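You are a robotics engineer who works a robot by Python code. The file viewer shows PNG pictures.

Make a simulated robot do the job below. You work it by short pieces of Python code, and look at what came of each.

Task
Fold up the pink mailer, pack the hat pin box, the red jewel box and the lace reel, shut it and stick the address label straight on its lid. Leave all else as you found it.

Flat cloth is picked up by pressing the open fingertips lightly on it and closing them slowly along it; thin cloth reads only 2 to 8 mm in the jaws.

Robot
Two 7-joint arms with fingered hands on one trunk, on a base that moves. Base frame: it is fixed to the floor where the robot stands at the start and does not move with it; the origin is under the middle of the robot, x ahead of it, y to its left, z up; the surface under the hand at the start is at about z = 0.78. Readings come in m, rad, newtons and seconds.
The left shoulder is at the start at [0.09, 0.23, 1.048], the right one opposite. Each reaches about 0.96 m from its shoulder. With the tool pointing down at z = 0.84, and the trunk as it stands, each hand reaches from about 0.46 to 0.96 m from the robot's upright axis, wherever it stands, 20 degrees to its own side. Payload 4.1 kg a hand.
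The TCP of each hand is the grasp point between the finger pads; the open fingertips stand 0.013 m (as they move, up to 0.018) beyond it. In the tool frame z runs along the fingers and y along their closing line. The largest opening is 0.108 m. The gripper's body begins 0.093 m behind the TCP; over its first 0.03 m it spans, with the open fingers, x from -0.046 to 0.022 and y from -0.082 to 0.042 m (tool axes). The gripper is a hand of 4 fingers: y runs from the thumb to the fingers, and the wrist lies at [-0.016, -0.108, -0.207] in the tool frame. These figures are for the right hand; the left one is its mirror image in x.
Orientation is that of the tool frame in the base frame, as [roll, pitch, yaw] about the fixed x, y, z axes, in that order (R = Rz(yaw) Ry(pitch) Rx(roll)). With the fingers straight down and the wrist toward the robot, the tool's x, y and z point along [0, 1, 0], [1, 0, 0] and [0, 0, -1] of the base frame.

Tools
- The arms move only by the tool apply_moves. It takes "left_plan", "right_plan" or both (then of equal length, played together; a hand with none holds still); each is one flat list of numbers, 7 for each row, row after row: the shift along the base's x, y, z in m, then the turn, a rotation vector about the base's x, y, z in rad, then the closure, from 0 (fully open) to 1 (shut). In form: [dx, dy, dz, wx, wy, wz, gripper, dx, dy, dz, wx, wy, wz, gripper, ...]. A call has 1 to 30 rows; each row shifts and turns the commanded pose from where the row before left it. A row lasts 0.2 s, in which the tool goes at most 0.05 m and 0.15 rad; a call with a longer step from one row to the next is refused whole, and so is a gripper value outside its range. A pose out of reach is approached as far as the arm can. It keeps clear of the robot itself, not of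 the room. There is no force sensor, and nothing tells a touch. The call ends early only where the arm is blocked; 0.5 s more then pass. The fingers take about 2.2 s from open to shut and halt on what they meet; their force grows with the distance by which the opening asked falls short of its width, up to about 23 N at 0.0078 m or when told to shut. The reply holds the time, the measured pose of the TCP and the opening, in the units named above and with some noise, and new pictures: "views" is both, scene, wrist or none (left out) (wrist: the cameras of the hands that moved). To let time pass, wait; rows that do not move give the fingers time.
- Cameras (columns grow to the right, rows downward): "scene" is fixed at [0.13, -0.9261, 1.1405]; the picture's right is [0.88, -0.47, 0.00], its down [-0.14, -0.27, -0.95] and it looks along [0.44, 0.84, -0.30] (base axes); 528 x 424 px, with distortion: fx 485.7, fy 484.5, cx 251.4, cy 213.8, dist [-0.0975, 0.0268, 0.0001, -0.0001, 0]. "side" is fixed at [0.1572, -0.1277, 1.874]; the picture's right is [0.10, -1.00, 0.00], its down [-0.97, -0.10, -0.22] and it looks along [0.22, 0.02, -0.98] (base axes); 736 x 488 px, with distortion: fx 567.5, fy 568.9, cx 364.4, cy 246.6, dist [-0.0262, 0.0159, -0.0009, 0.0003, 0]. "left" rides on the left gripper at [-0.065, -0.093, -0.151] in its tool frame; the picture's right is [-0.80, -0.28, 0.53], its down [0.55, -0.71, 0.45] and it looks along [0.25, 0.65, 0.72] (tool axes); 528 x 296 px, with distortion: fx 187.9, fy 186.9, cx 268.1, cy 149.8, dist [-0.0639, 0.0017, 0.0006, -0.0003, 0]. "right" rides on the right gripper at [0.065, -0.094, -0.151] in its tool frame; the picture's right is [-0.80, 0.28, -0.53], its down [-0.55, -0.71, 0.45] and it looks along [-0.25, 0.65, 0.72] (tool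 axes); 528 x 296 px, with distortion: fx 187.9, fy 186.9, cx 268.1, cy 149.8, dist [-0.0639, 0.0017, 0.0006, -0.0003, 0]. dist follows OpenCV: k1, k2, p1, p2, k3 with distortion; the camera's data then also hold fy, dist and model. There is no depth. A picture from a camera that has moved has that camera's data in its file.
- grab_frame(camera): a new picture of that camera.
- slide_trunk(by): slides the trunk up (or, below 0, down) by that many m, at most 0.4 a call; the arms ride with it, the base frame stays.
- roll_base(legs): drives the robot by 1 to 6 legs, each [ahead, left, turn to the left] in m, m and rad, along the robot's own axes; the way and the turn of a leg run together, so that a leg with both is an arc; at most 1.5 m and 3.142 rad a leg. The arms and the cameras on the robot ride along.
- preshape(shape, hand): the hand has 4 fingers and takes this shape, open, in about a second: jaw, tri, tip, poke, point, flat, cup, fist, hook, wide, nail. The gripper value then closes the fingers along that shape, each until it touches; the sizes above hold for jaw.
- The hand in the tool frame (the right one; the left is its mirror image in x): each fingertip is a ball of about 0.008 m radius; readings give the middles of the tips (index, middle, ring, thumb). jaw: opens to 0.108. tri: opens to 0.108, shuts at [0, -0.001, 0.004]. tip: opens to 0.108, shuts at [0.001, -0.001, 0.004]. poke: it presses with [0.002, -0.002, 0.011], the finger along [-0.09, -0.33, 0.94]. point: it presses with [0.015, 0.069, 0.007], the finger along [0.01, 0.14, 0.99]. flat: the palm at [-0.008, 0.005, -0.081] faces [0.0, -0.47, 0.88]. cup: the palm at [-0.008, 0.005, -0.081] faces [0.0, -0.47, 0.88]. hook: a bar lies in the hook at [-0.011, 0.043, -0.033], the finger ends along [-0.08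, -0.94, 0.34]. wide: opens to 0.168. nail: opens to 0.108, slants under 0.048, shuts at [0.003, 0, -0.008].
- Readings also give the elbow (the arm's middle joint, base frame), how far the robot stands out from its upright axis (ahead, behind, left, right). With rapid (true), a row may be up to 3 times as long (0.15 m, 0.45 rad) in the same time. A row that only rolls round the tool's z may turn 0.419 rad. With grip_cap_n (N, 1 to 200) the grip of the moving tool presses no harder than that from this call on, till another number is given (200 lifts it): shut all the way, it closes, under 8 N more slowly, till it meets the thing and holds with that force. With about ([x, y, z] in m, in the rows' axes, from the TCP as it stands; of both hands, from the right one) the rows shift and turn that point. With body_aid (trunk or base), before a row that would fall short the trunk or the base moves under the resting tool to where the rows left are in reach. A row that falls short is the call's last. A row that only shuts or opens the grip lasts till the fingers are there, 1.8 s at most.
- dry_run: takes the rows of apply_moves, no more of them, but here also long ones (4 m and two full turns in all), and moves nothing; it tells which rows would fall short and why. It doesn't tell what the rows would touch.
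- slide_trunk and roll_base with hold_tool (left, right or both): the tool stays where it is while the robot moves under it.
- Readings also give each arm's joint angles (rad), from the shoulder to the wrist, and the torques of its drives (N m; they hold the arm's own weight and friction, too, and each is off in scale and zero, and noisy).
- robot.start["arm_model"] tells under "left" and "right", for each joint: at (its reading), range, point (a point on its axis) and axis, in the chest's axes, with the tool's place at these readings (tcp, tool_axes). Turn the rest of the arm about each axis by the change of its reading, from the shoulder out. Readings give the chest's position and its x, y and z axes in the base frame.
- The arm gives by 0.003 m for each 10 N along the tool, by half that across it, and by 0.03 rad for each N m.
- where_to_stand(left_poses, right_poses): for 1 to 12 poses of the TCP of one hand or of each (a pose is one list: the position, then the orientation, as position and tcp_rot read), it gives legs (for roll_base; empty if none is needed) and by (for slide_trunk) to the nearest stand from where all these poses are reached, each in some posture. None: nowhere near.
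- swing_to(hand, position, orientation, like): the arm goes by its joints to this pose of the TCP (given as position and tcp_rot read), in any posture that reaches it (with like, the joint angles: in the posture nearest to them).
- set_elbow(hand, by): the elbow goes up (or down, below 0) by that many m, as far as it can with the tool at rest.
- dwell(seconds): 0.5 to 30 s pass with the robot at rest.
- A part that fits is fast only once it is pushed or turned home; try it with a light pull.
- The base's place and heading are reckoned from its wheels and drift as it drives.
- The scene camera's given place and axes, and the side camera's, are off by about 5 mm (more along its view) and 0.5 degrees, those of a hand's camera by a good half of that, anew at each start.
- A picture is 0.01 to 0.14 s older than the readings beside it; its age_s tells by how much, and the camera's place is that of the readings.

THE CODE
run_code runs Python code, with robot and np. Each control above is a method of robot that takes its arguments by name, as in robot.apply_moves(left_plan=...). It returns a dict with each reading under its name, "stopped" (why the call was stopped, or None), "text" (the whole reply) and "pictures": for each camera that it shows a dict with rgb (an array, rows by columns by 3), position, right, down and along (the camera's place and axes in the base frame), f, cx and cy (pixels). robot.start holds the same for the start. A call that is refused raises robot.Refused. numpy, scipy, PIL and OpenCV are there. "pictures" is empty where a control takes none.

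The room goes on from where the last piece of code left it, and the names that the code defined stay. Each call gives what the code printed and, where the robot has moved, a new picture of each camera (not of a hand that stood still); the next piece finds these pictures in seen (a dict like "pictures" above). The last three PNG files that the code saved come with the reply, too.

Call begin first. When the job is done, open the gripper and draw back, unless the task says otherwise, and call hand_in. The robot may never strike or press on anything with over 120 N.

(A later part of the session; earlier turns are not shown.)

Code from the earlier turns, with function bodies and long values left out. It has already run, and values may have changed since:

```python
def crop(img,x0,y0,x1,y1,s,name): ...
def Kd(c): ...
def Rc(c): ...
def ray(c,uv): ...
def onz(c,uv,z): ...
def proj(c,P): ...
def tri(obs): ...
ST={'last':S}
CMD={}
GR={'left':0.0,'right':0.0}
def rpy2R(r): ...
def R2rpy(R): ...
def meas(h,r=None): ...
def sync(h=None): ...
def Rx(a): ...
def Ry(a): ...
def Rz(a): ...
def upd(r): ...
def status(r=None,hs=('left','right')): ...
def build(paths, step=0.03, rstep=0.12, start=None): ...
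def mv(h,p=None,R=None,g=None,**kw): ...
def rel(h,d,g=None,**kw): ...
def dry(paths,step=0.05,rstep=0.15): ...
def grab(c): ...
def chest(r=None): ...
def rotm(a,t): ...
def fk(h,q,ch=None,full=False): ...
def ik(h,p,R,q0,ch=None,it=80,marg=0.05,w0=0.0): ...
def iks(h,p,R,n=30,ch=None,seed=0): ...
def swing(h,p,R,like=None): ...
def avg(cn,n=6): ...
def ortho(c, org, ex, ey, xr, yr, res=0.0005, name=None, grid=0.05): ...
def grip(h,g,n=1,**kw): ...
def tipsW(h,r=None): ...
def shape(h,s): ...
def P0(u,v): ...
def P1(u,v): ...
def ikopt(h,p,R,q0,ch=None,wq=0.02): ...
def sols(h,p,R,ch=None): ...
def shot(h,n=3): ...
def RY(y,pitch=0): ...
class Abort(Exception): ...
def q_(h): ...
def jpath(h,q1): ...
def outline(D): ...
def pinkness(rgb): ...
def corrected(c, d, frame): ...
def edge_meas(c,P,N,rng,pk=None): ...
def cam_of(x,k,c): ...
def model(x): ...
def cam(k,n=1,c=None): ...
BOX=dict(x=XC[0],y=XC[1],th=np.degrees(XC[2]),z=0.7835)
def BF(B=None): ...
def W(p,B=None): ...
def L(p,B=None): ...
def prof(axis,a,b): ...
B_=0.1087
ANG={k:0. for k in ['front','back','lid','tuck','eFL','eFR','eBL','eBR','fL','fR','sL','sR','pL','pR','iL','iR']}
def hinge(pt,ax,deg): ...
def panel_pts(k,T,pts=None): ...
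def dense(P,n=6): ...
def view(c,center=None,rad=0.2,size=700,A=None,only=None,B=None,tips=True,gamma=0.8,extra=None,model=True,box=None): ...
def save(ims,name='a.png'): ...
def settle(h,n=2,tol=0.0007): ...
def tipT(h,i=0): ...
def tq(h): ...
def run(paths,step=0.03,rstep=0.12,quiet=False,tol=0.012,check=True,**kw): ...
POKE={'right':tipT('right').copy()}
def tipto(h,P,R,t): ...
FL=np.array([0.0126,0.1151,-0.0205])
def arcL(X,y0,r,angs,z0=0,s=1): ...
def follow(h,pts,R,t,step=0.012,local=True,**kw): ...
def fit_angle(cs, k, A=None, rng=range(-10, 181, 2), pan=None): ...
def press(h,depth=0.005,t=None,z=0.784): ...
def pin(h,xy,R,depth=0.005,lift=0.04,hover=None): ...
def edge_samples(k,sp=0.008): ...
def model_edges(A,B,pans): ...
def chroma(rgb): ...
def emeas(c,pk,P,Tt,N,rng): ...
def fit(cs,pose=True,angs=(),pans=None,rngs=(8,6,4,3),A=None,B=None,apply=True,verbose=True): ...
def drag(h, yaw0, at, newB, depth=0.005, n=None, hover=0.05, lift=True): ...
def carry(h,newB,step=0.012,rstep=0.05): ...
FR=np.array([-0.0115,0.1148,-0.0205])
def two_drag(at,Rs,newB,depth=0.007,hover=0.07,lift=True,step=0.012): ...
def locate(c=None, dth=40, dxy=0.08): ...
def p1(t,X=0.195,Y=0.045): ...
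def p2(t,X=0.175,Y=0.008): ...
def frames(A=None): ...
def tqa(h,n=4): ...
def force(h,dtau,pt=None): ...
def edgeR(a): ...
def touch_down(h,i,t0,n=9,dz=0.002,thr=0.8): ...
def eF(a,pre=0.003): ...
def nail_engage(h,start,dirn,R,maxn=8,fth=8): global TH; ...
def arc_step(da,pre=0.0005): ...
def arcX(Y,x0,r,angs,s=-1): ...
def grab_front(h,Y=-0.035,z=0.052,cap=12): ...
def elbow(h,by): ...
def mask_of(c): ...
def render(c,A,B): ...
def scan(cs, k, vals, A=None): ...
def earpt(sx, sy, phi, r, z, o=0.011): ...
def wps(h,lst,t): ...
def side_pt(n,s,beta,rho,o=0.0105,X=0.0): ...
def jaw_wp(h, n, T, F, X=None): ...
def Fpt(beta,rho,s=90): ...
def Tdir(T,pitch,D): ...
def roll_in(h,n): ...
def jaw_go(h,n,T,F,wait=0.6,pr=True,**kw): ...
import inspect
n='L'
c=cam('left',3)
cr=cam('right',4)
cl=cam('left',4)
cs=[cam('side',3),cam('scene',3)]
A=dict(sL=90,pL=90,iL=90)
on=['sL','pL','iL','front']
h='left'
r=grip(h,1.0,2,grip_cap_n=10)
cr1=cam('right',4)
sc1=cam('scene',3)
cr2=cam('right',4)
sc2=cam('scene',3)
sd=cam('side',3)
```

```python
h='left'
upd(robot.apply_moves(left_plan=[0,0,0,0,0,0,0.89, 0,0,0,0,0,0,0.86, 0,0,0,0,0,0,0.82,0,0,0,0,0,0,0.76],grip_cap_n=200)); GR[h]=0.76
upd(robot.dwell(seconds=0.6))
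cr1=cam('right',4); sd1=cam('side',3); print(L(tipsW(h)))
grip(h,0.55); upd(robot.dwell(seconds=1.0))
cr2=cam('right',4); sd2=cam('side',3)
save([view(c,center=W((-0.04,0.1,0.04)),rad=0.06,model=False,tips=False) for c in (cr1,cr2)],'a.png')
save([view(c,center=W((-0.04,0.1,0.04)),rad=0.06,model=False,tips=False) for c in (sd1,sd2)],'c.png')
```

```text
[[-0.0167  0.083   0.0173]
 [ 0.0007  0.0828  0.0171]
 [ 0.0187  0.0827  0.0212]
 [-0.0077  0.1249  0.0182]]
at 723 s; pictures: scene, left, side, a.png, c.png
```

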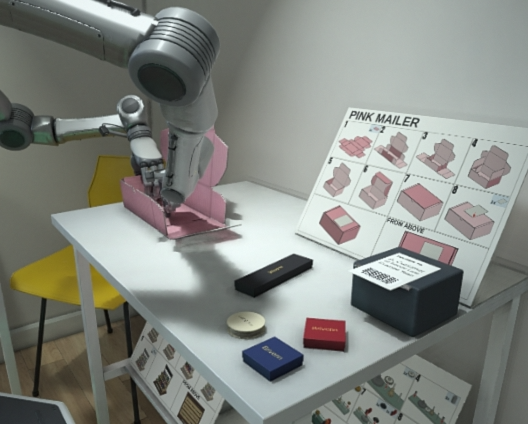

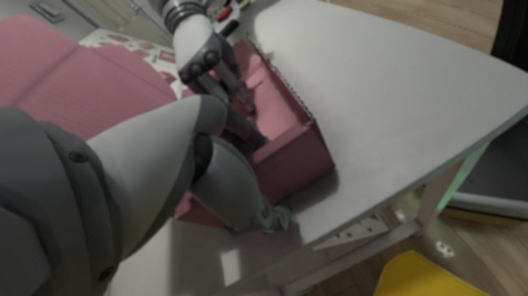

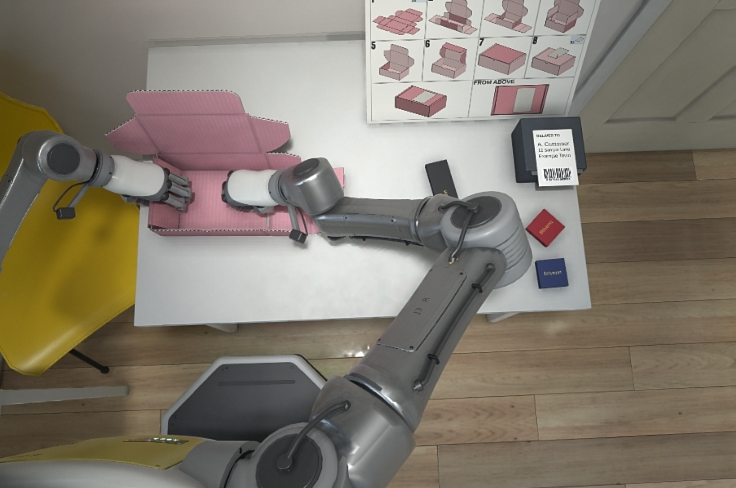

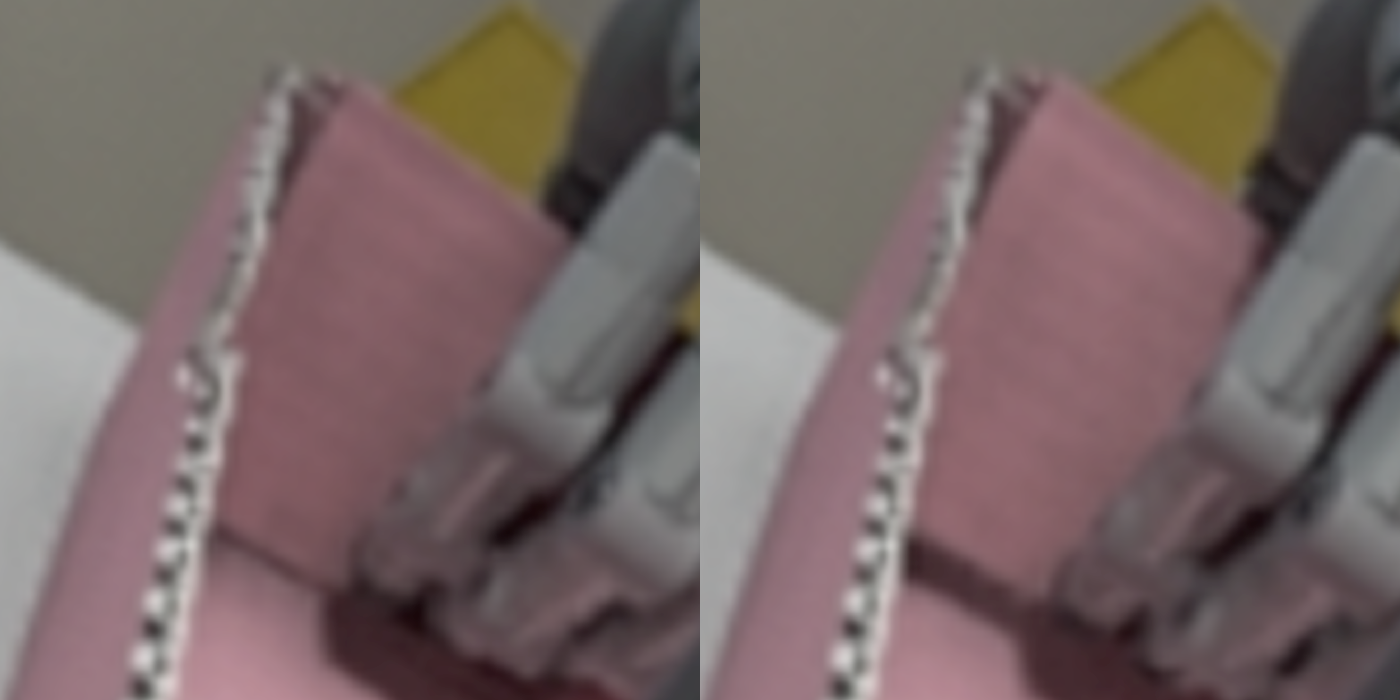

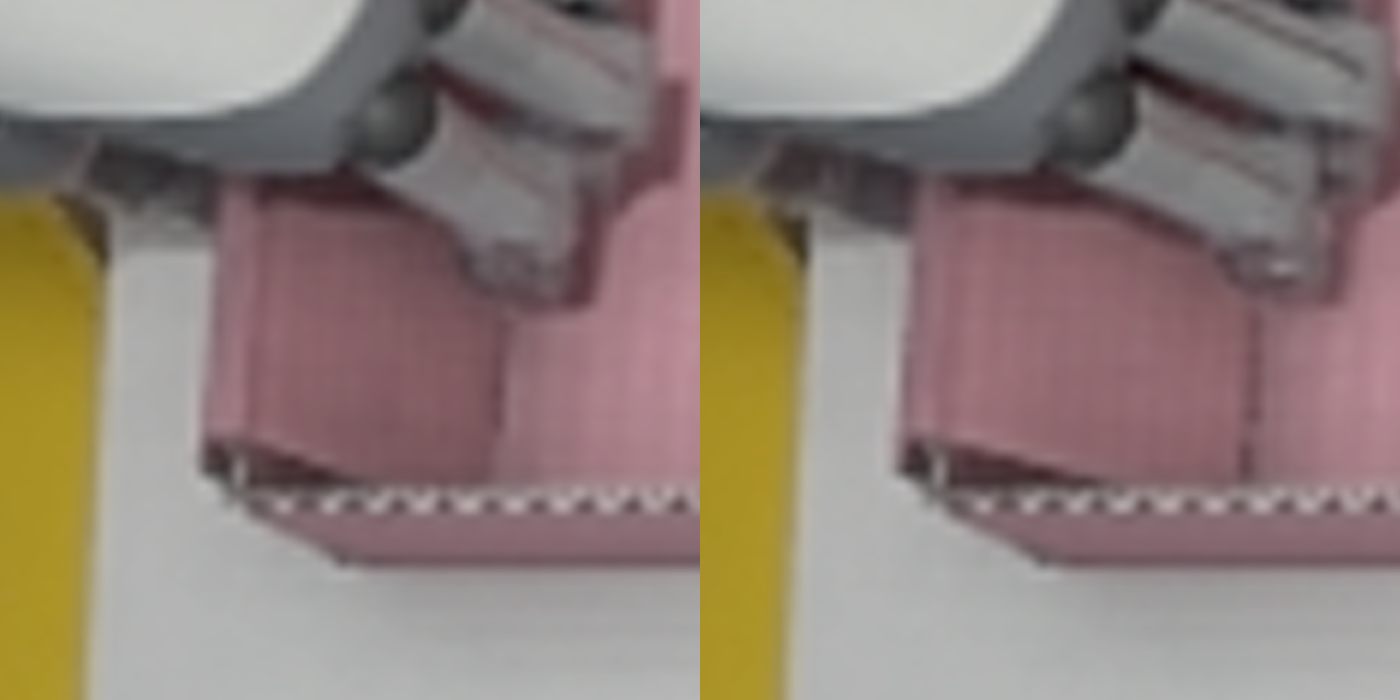

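```python
h='left'; n='L'
jaw_go(h,n,(0.022,0.035),(-0.05,0.04),pr=False)
jaw_go(h,n,(0.025,0.06),(-0.06,0.07),pr=False)
run({h:[jaw_wp(h,n,(0.04,0.12),(-0.045,0.13)),jaw_wp(h,n,(0.1,0.13),(0.015,0.15))]},step=0.02,quiet=True)
shape(h,'poke')
cs=[cam('side',3),cam('scene',3),cam('right',3)]
fit(cs[:2],pans=['base','back','lid','tuck','sR','iR'])
fit(cs,pose=False,angs=['sL','pL','iL'],A=dict(pL=45,iL=93,sL=87),pans=['sL','pL','iL'],rngs=(5,4,3,2))
save([view(c,center=W((0,0.08,0.04)),rad=0.1,only=['sL','pL','iL'],size=600) for c in cs],'b.png')
print(POKE,FR,FL)
c=cs[2]
```

```text
fit n [79, 65] med 0.25 {'x': 0.4651, 'y': 0.1976, 'th': 5.6505, 'z': 0.7835} {}
fit n [39, 26, 37] med 0.07 {'x': 0.4651, 'y': 0.1976, 'th': 5.6505, 'z': 0.7835} {'sL': 86.8, 'pL': 48.5, 'iL': 82.4}
{'right': array([0.0031, 0.0012, 0.003 ]), 'left': array([-0.0031,  0.0012,  0.003 ])} [-0.0115  0.1148 -0.0205] [ 0.0126  0.1151 -0.0205]
at 731 s; pictures: scene, left, side, b.png
```

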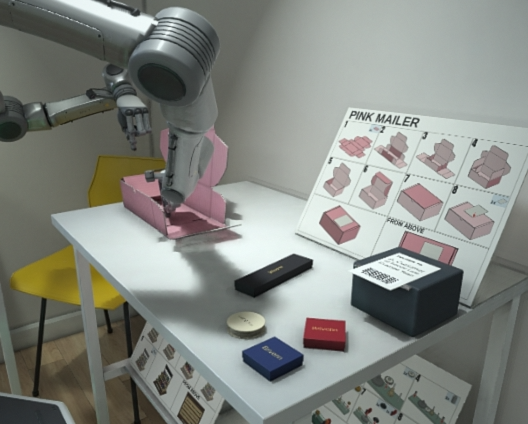

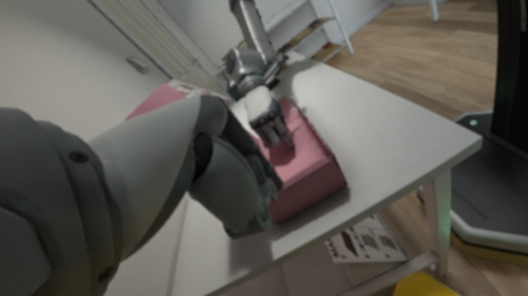

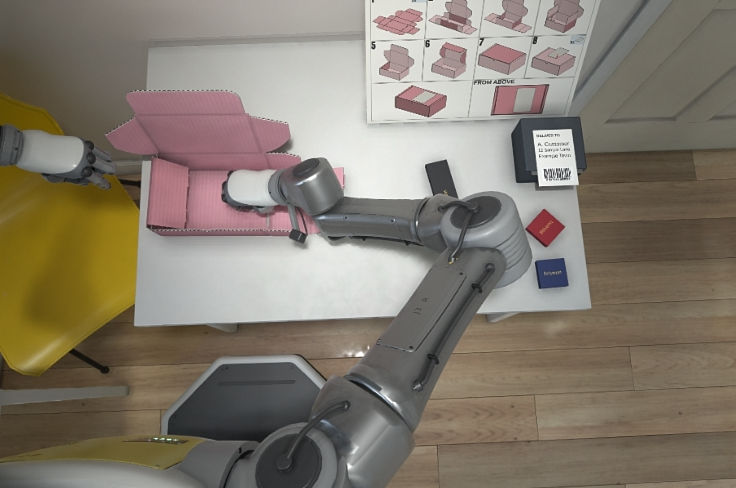

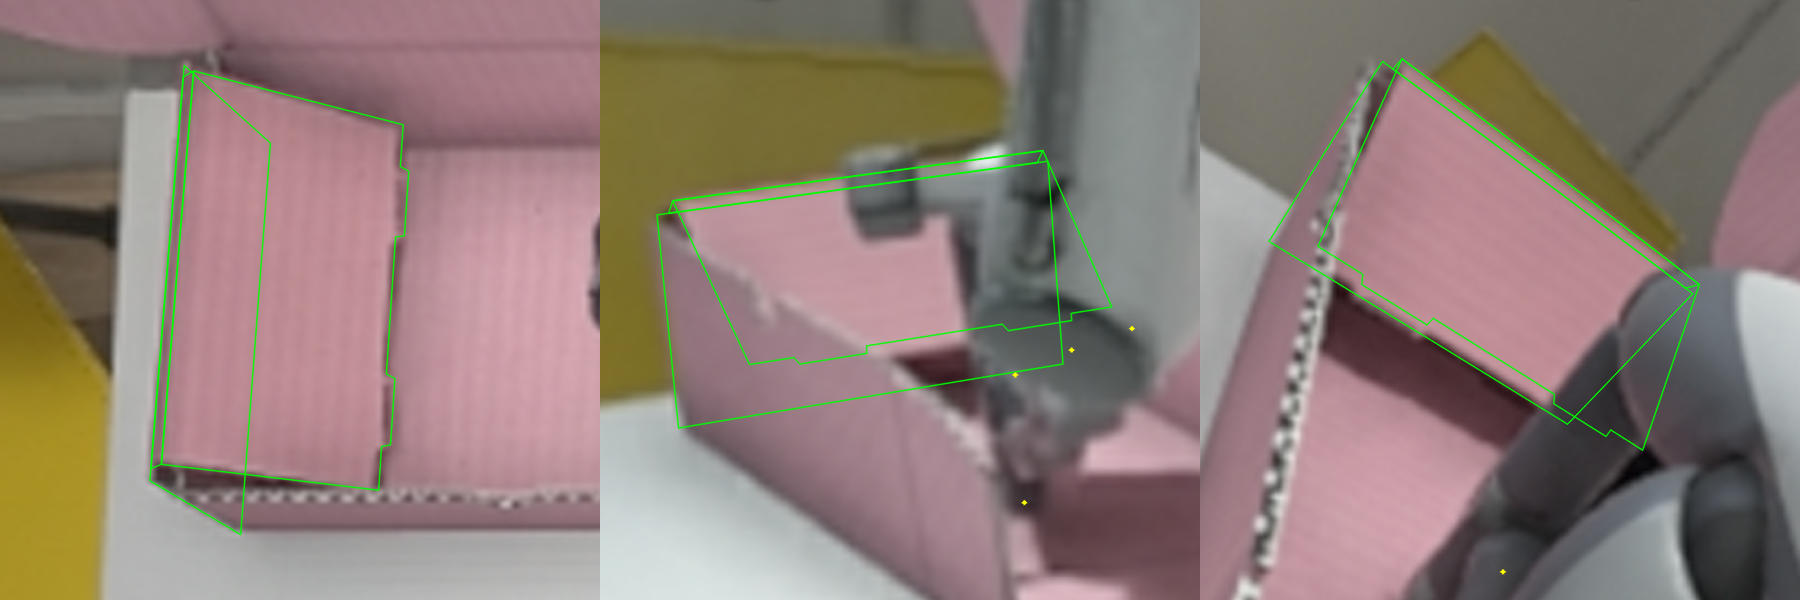

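```python
h='right'
rel(h,(0,0,0.03),tol=0.02,quiet=True)
R=RY(BOX['th']+90,-14)
run({h:[(CMD[h][0]+[0,0,0.06],None),(W((-0.02,-0.14,0.13)),R)]},quiet=True)
shape(h,'flat'); status(hs=[h]) if 'hs' in inspect.signature(status).parameters else status()
p,Rm=meas(h); print((tipsW(h)-p)@Rm); print(L(tipsW(h)))
for tip in [(0.002,0.0,0.05),(0.002,0.065,0.018),(0.002,0.06,0.045)]:
    p=tipto(h,W(tip),R,FR); print(L(p),'wrist',L(p+R@np.array([-0.016,-0.108,-0.207])),'cam',L(p+R@np.array([0.065,-0.094,-0.151])))
    for s in sols(h,p,R)[:4]: print('  ',s)
print(ST['last']['chest_position'] if 'chest_position' in ST['last'] else [k for k in ST['last']])
```

```text
right p [0.4581 0.0582 0.915 ] err [-0.9  1.9  1.5] rerr [ 0.   0.1 -0.2] w 0.1041 flat q [ 1.34  1.15 -2.03  1.84 -0.02  0.4   1.05]
[[ 0.0118  0.1033 -0.0275]
 [-0.012   0.1135 -0.02  ]
 [-0.0345  0.1047 -0.0267]
 [ 0.0142  0.0533 -0.0299]]
[[-0.0321 -0.0444  0.1832]
 [-0.0083 -0.0327  0.1784]
 [ 0.0142 -0.043   0.1827]
 [-0.0347 -0.0935  0.1734]]
[-0.0095 -0.1064  0.0023] wrist [ 0.0065 -0.2613  0.1771] cam [-0.0745 -0.2342  0.1261]
   (1.0, array([ 0.87,  0.9 , -1.57,  1.43, -0.56,  0.53,  1.34]), array([ 0.32, -0.29,  1.13]))
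   (0.98, array([ 0.46,  0.66, -0.7 ,  1.32, -1.41,  1.03,  1.72]), array([ 0.24, -0.27,  1.  ]))
   (0.77, array([ 0.84,  0.92, -1.32,  1.75,  1.93, -0.53, -1.06]), array([ 0.32, -0.3 ,  1.13]))
   (0.76, array([ 0.56,  0.81, -0.9 ,  1.75,  1.63, -0.83, -0.96]), array([ 0.26, -0.3 ,  1.05]))
[-0.0095 -0.0414 -0.0297] wrist [ 0.0065 -0.1963  0.1451] cam [-0.0745 -0.1692  0.0941]
   (0.99, array([ 0.87,  0.74, -1.58,  1.33, -0.6 ,  0.47,  1.39]), array([ 0.33, -0.24,  1.09]))
   (0.96, array([ 0.52,  0.56, -0.84,  1.24, -1.41,  0.91,  1.73]), array([ 0.26, -0.22,  0.99]))
   (0.85, array([ 0.59,  0.66, -0.99,  1.67,  1.51, -0.77, -0.89]), array([ 0.28, -0.25,  1.03]))
   (0.84, array([ 0.81,  0.75, -1.32,  1.67,  1.73, -0.51, -0.91]), array([ 0.33, -0.25,  1.09]))
[-0.0095 -0.0464 -0.0027] wrist [ 0.0065 -0.2013  0.1721] cam [-0.0745 -0.1742  0.1211]
   (0.99, array([ 0.52,  0.59, -0.8 ,  1.31, -1.45,  0.95,  1.8 ]), array([ 0.26, -0.23,  1.  ]))
   (0.98, array([ 0.9 ,  0.79, -1.58,  1.41, -0.62,  0.47,  1.45]), array([ 0.34, -0.25,  1.11]))
   (0.8, array([ 0.37,  0.43, -0.53,  1.72,  1.26, -1.2 , -0.92]), array([ 0.21, -0.2 ,  0.95]))
   (0.78, array([ 0.6 ,  0.7 , -0.96,  1.74,  1.5 , -0.8 , -0.83]), array([ 0.28, -0.26,  1.03]))
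['stopped', 'text', 'time', 'left_position', 'left_tcp_rot', 'left_grip_width', 'left_shape', 'left_fingertips', 'left_joint angles', 'left_joint torques', 'left_elbow', 'right_position', 'right_tcp_rot', 'right_grip_width', 'right_shape', 'right_fingertips', 'right_joint angles', 'right_joint torques', 'right_elbow', 'trunk travel left (down, up)', 'robot x, y, heading', 'stands out', 'chest position', 'chest axes', 'pictures']
at 735 s; pictures: scene, right, side
```

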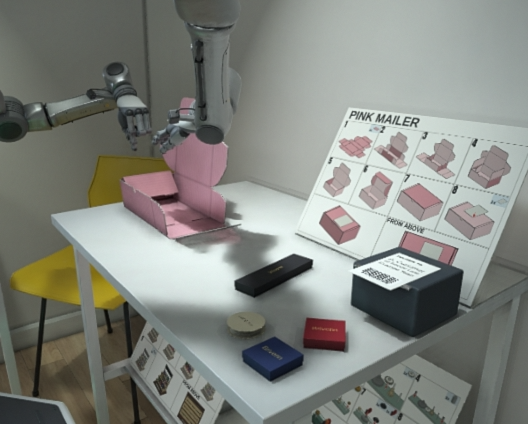

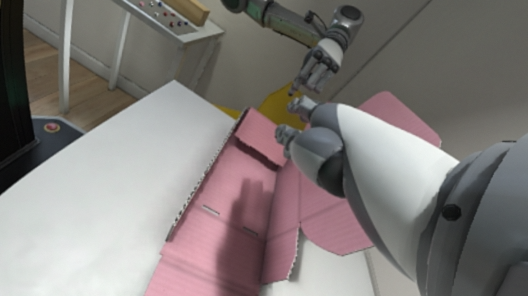

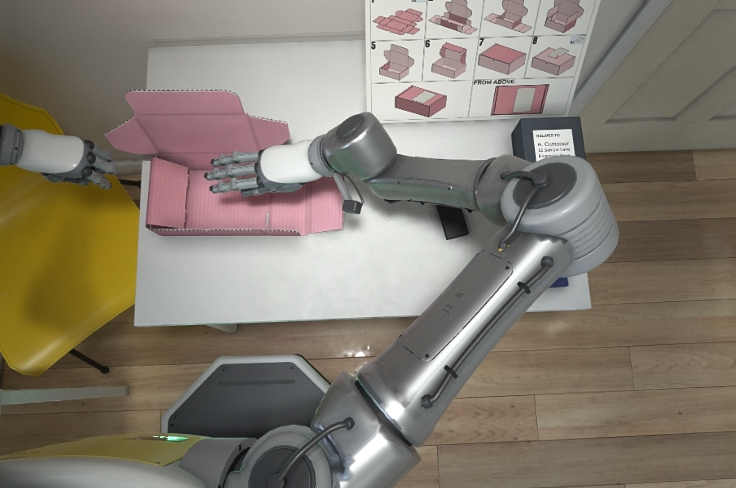

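```python
c=cam('scene',3); cl=cam('left',3)
p,Rm=meas('right')
pts=[p+Rm@np.array([0.014,y,z]) for y in (-0.06,-0.03,0,0.03) for z in (-0.03,-0.06,-0.09)]
save([view(c,center=W((-0.02,-0.12,0.18)),rad=0.12,model=False,extra=pts),view(cl,center=W((-0.02,-0.12,0.18)),rad=0.15,model=False,extra=pts)],'a.png')
```

```text
at 735 s; pictures: a.png
```

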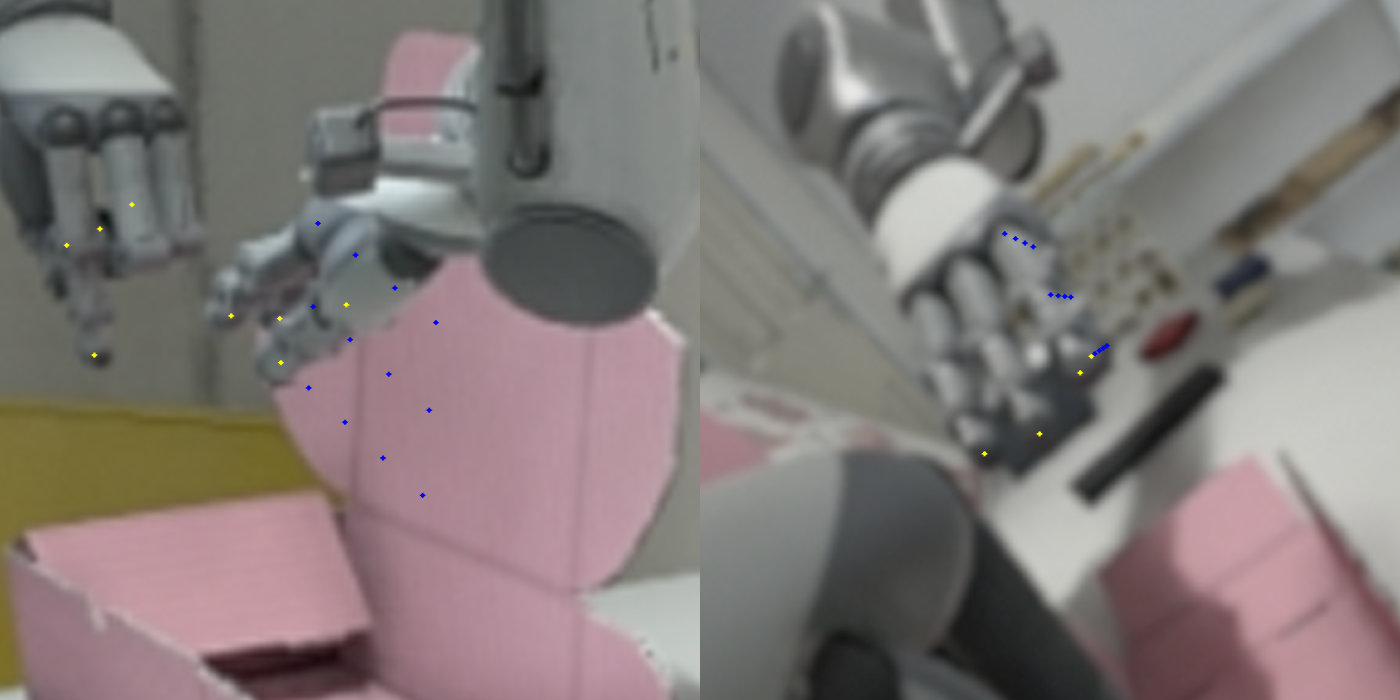

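```python
def dirv(a): a=np.radians(a); return np.array([np.cos(a),np.sin(a)])
def wall2d(s,p,b):
    hp=np.array([B_,0])+0.0728*dirv(s); hi=hp+0.0075*dirv(s+p); e=hi+0.071*dirv(s+b)
    return hp,hi,e
def ballpt(s,p,over=0,along=0.0055):
    hp,hi,e=wall2d(s,p,130); n=dirv(s+p-90)
    return hp+along*dirv(s+p)+(0.011-over)*n
def undpt(s,p,b): return wall2d(s,p,b)[2]+[0.016,-0.018]
print(wall2d(87,48,131),undpt(87,48,131),ballpt(87,55),ballpt(90,90))
RR=RY(BOX['th']+90,-14); RLp=RY(BOX['th']-90,-20)
follow('right',[(0.003,-0.02,0.07),(0.003,0.02,0.025)],RR,FR,step=0.025); settle('right')
follow('right',[(0.003,0.04,0.0175),(0.003,0.068,0.0175)],RR,FR,step=0.008); settle('right')
b=ballpt(87,55)
run({'left':[(tipto('left',W((0,b[0]+0.02,b[1]+0.03)),RLp,POKE['left']),RLp),(tipto('left',W((0,b[0]+0.003,b[1]+0.005)),RLp,POKE['left']),RLp)]},step=0.02); settle('left')
cs=[cam('side',2),cam('scene',2),cam('right',3),cam('left',3)]
save([view(c,center=W((0,0.08,0.05)),rad=0.1,only=['sL','pL','iL'],size=600) for c in cs[:2]],'a.png')
save([view(c,center=W((0,0.08,0.05)),rad=0.1,only=['sL','pL','iL'],size=600) for c in cs[2:]],'b.png')
```

```text
(array([0.1125, 0.0727]), array([0.1072, 0.078 ]), array([0.0513, 0.0343])) [0.0673 0.0163] [0.1149 0.0848] [0.1032 0.0838]
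right p [0.467  0.1122 0.7613] err [1.9 1.5 0.5] rerr [-0.1  0.2 -0.1] w 0.0 flat q [ 1.05  0.83 -1.92  1.49  0.05  0.38  0.88]
right p [0.4589 0.1596 0.7545] err [-1.5  1.1  1.2] rerr [-0.1  0.1 -0.1] w 0.0 flat q [ 1.05  0.74 -1.91  1.48  0.06  0.3   0.91]
left p [0.4562 0.3172 0.8731] err [-0.2 -0.2 -2.6] rerr [-0.1  0.2 -0. ] w 0.0001 poke q [ 0.44  0.46 -0.27  1.37 -1.63  1.43  1.8 ]
at 745 s; pictures: scene, right, left, side, a.png, b.png
```

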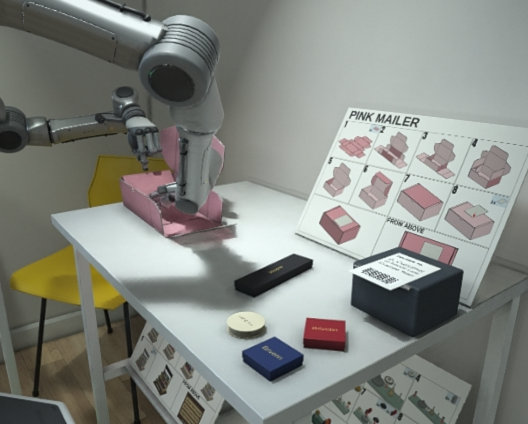

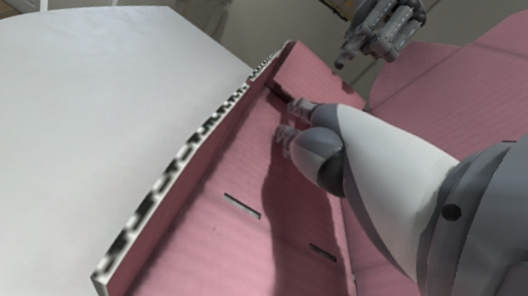

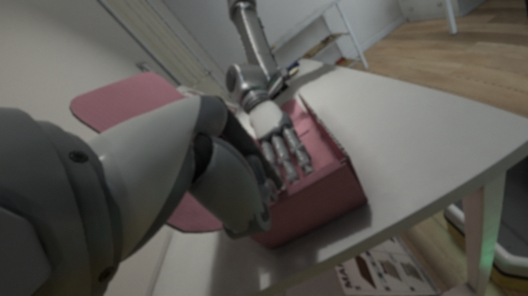

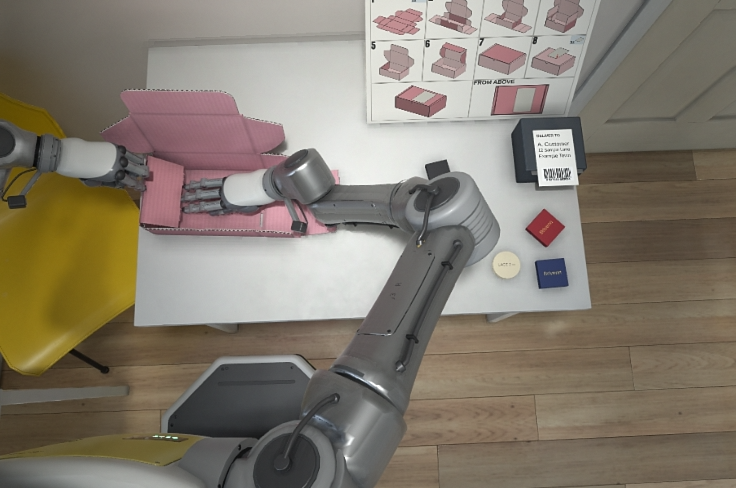

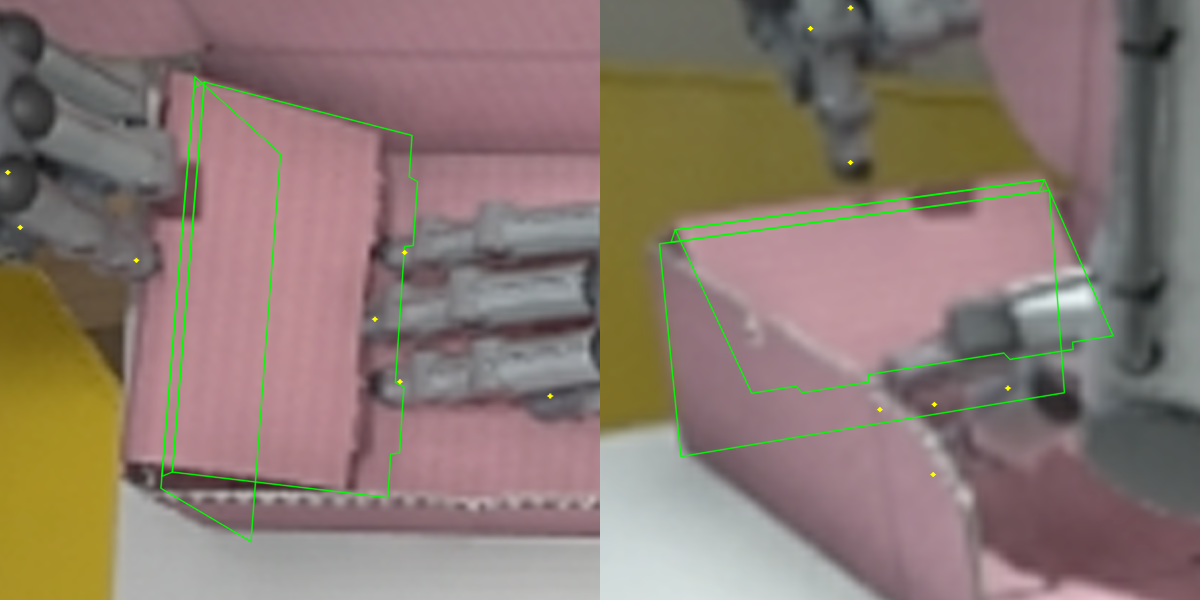

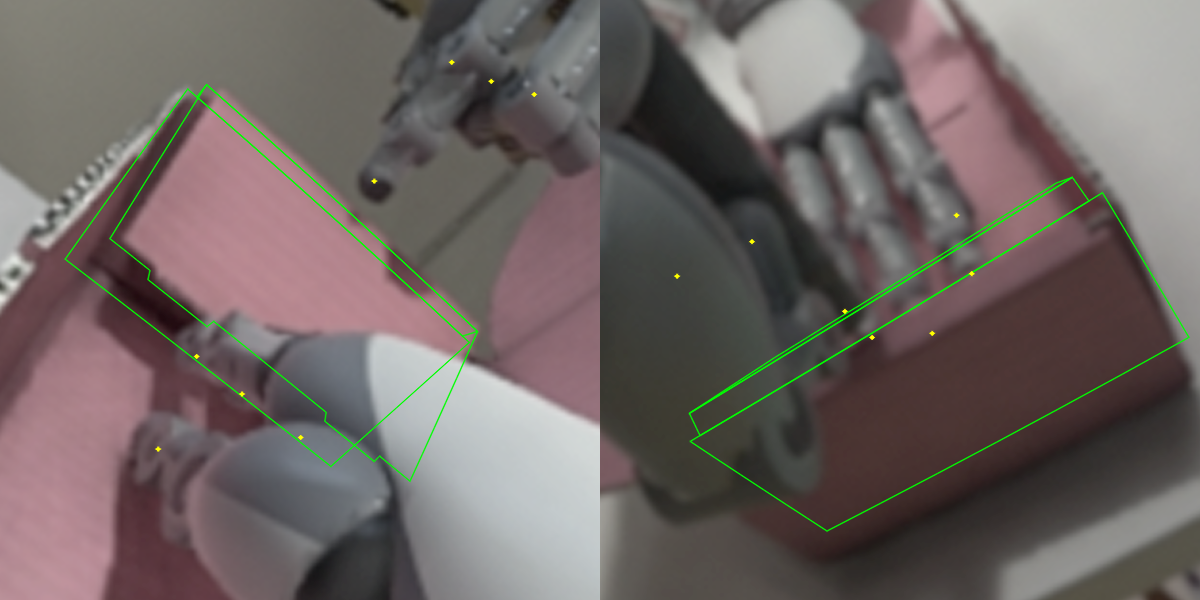

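```python
BOX['y']+=0.011
fit(cs[:2],pans=['base','back','lid','tuck','sR','iR','fR'],angs=['back','lid'])
fit(cs,pose=False,angs=['sL',('pL',),'iL'],pans=['sL','pL','iL'],rngs=(5,4,3,2))
save([view(c,center=W((0,0.08,0.05)),rad=0.1,only=['sL','pL','iL','front'],size=600) for c in cs[:2]],'a.png')
save([view(c,center=W((0,0.08,0.05)),rad=0.1,only=['sL','pL','iL','front'],size=600) for c in cs[2:]],'b.png')
print(L(tipsW('right')),L(tipsW('left')),wall2d(ANG['sL'],ANG['pL'],ANG['pL']+ANG['iL']))
```

```text
fit n [96, 65] med 0.13 {'x': 0.465, 'y': 0.2085, 'th': 4.333, 'z': 0.7835} {'back': 84.9, 'lid': -1.8}
fit n [33, 46, 31, 0] med 0.12 {'x': 0.465, 'y': 0.2085, 'th': 4.333, 'z': 0.7835} {'sL': 86.3, 'pL': 42.5, 'iL': 89.1}
[[-0.0218  0.0426  0.0213]
 [ 0.0017  0.0548  0.0165]
 [ 0.0244  0.0451  0.021 ]
 [-0.0232 -0.0066  0.0118]] [[-0.0027  0.109   0.0901]
 [ 0.009   0.1318  0.1389]
 [ 0.0259  0.1389  0.1466]
 [-0.0071  0.1281  0.1339]] (array([0.1135, 0.0726]), array([0.1088, 0.0785]), array([0.0527, 0.0349]))
at 745 s; pictures: a.png, b.png
```

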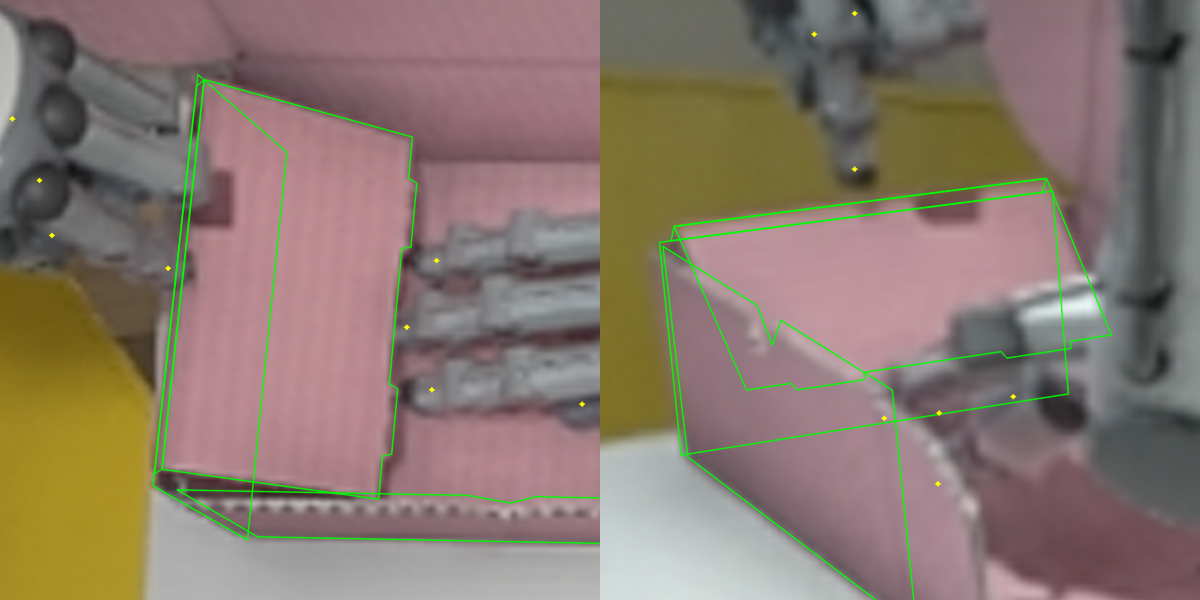

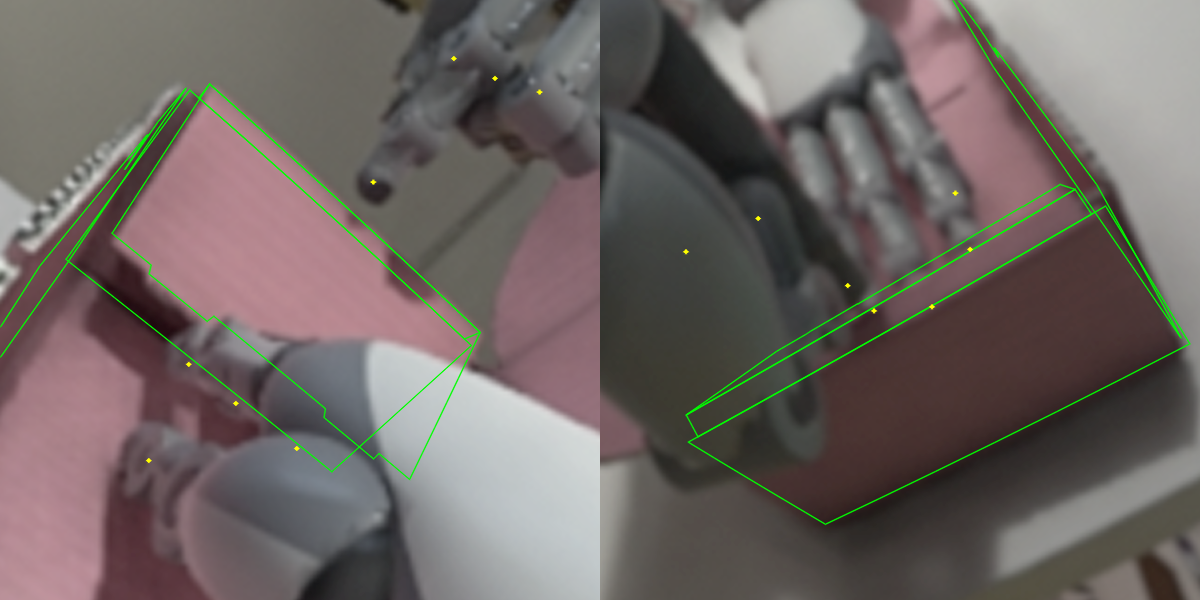

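```python
RR=RY(BOX['th']+90,-11); RLp=RY(BOX['th']-90,-20)
follow('right',[(0.002,0.053,0.013)],RR,FR,step=0.004,quiet=True); settle('right')
follow('right',[(0.002,0.067,0.013)],RR,FR,step=0.004,quiet=True); settle('right')
print(L(tipsW('right')))
b=ballpt(87,50); print(b)
run({'left':[(tipto('left',W((0,b[0]+0.004,0.091)),RLp,POKE['left']),RLp),(tipto('left',W((0,b[0]+0.001,b[1]+0.001)),RLp,POKE['left']),RLp)]},step=0.006); settle('left')
cs=[cam('side',2),cam('scene',2),cam('right',3),cam('left',3)]
fit(cs[:2],pans=['base','back','lid','tuck','sR','iR','fR'],apply=False)
save([view(c,center=W((0,0.08,0.05)),rad=0.1,only=['sL','pL','iL'],size=600) for c in cs[:3]],'a.png')
```

```text
[[-0.0214  0.0547  0.0185]
 [ 0.0024  0.0661  0.013 ]
 [ 0.0249  0.0561  0.018 ]
 [-0.024   0.0052  0.0114]]
[0.116  0.0845]
left p [0.46   0.3288 0.8732] err [0.9 1.3 1.8] rerr [ 0.  -0.2  0.3] w 0.0001 poke q [ 0.45  0.47 -0.27  1.34 -1.6   1.45  1.75]
fit n [98, 77] med 0.14 {'x': 0.4647, 'y': 0.2138, 'th': 3.8442, 'z': 0.7835} {}
at 751 s; pictures: scene, right, left, side, a.png
```

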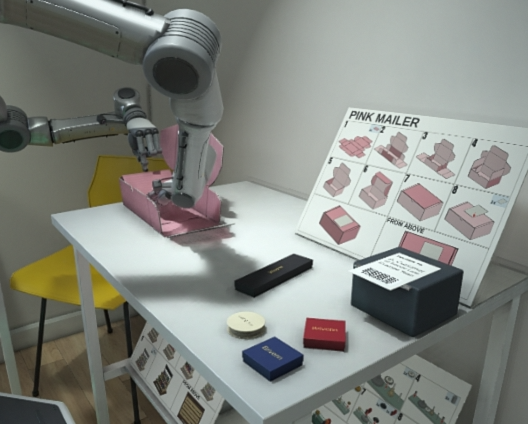

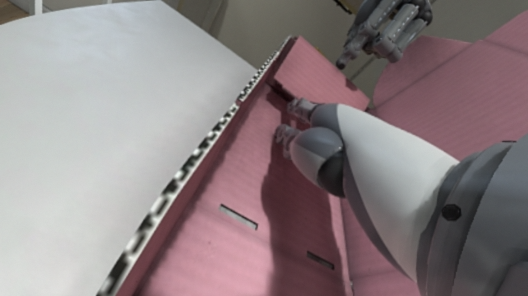

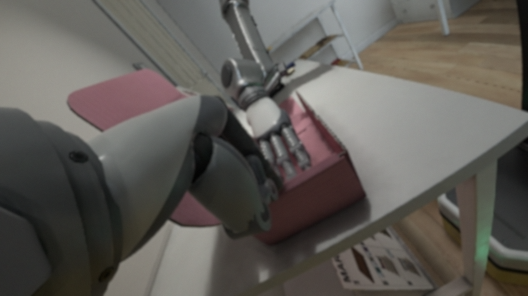

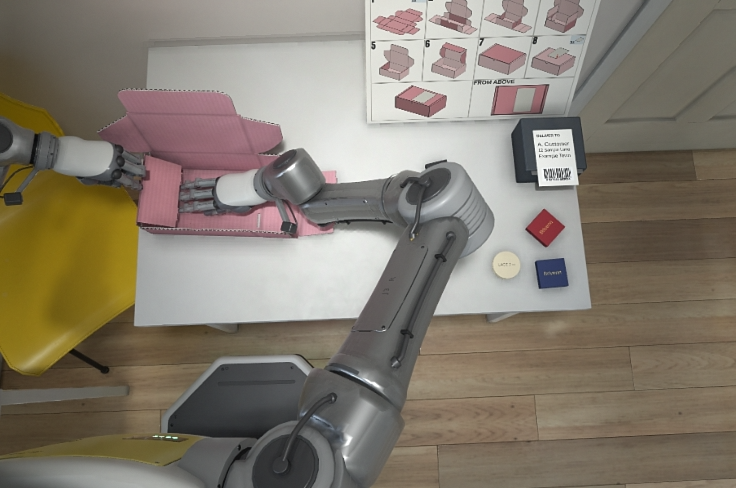

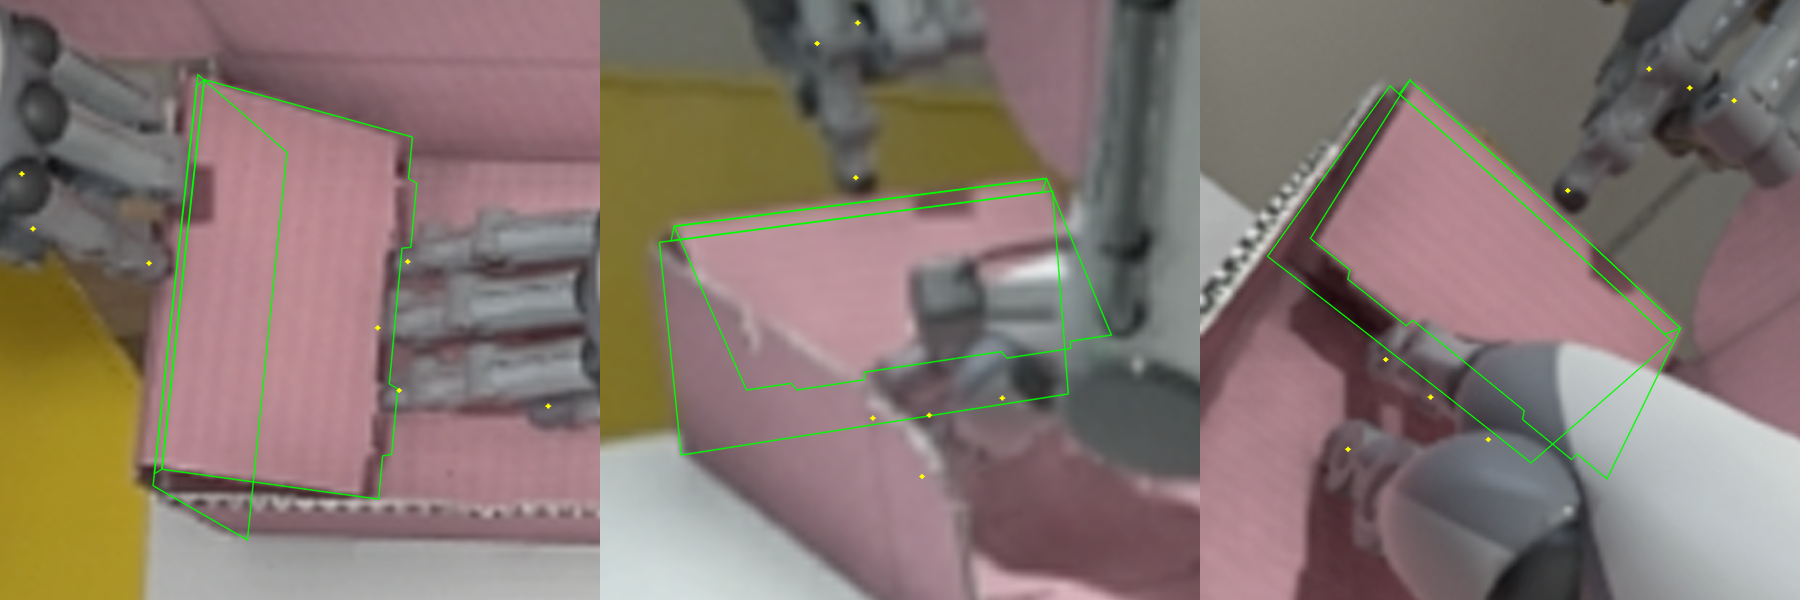

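```python
BOX.update(x=0.4647,y=0.2138,th=3.85)
def stage(s,p,b,over,off=(0.011,-0.021),along=0.0055,look=True):
    bl=ballpt(s,p,over,along); e=wall2d(s,p,b)[2]+np.array(off)
    run({'left':[(tipto('left',W((0,bl[0],bl[1])),RLp,POKE['left']),RLp)],'right':[(tipto('right',W((0.002,e[0],e[1])),RR,FR),RR)]},step=0.004,quiet=True,tol=0.02)
    upd(robot.dwell(seconds=0.5))
    pm,Rm=meas('left'); print('ball cmd',bl.round(4),'meas',L(pm+Rm@POKE['left']),'tip',L(tipsW('left')[0]),'| R',L(tipsW('right')[1]))
def look3(center=(0,0.08,0.05),rad=0.1,only=('sL','pL','iL'),A=None,name='a.png',cams=('side','scene','right')):
    cs=[cam(k,2) for k in cams]
    save([view(c,center=W(center),rad=rad,only=list(only),size=600,A=A) for c in cs],name); return cs
stage(88,52,127,0.001,off=(0.009,-0.022))
stage(90,62,121,0.003)
cs=look3(A=dict(sL=90,pL=62,iL=59))
```

```text
ball cmd [0.1135 0.084 ] meas [-0.0001  0.1125  0.0839] tip [0.001  0.1137 0.0834] | R [0.0025 0.0545 0.0129]
ball cmd [0.1076 0.0824] meas [-0.0002  0.1072  0.0824] tip [0.     0.1084 0.082 ] | R [0.0026 0.0498 0.0183]
at 754 s; pictures: scene, right, left, side, a.png
```

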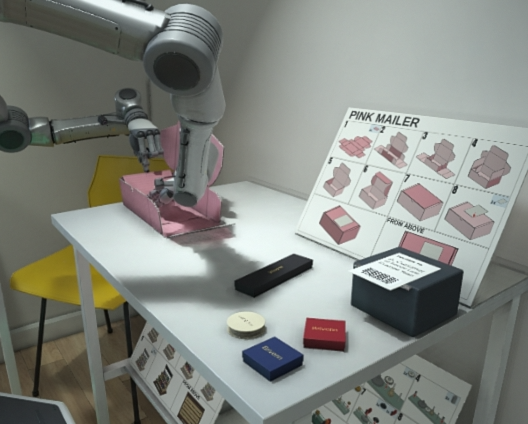

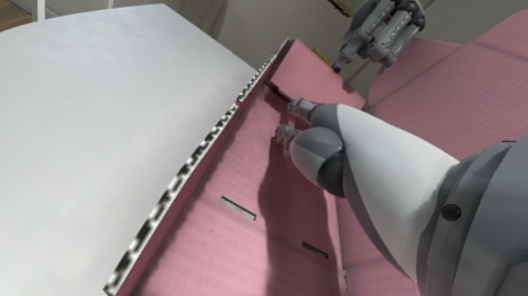

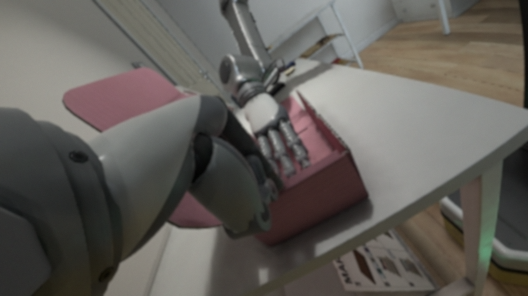

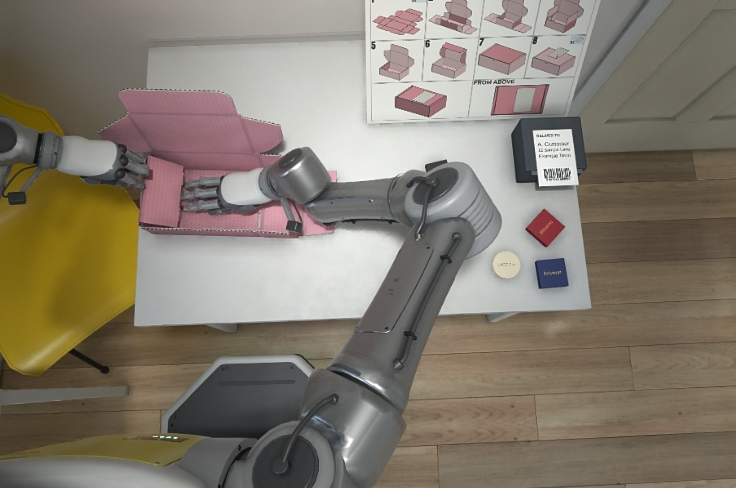

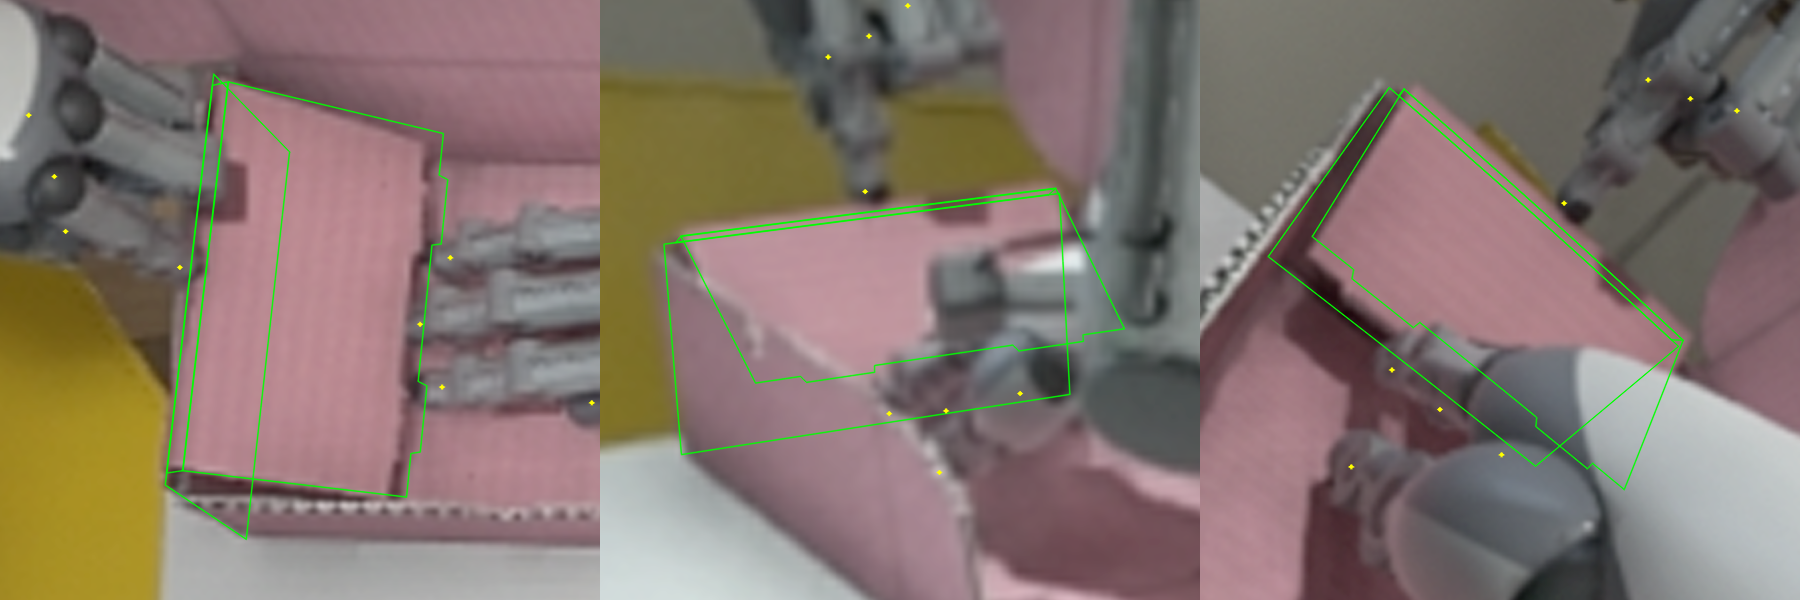

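```python
cs=[cam('side',3),cam('scene',3),cam('right',3),cam('left',3)]
fit(cs[:2],pans=['base','back','lid','tuck','sR','iR','fR'])
fit(cs,pose=False,angs=['sL',('pL',),'iL'],A=dict(sL=88,pL=50,iL=80),pans=['sL','pL','iL'],rngs=(5,4,3,2))
print(L(tipsW('right')),L(tipsW('left')[0]),wall2d(ANG['sL'],ANG['pL'],ANG['pL']+ANG['iL']))
save([view(c,center=W((0,0.07,0.04)),rad=0.06,only=['sL','pL','iL'],size=600) for c in cs[:3]],'a.png')
save([view(c,center=W((0,0.105,0.08)),rad=0.04,model=False,size=600,gamma=0.6) for c in cs[1:]],'b.png')
```

```text
fit n [101, 91] med 0.16 {'x': 0.4649, 'y': 0.2125, 'th': 3.9407, 'z': 0.7835} {}
fit n [32, 48, 30, 2] med 0.19 {'x': 0.4649, 'y': 0.2125, 'th': 3.9407, 'z': 0.7835} {'sL': 88.7, 'pL': 34.0, 'iL': 95.2}
[[-0.0212  0.0396  0.0238]
 [ 0.0026  0.0511  0.0183]
 [ 0.0251  0.0413  0.0233]
 [-0.0234 -0.0099  0.0167]] [0.0001 0.1098 0.082 ] (array([0.1104, 0.0728]), array([0.1063, 0.0791]), array([0.0503, 0.0355]))
at 754 s; pictures: a.png, b.png
```

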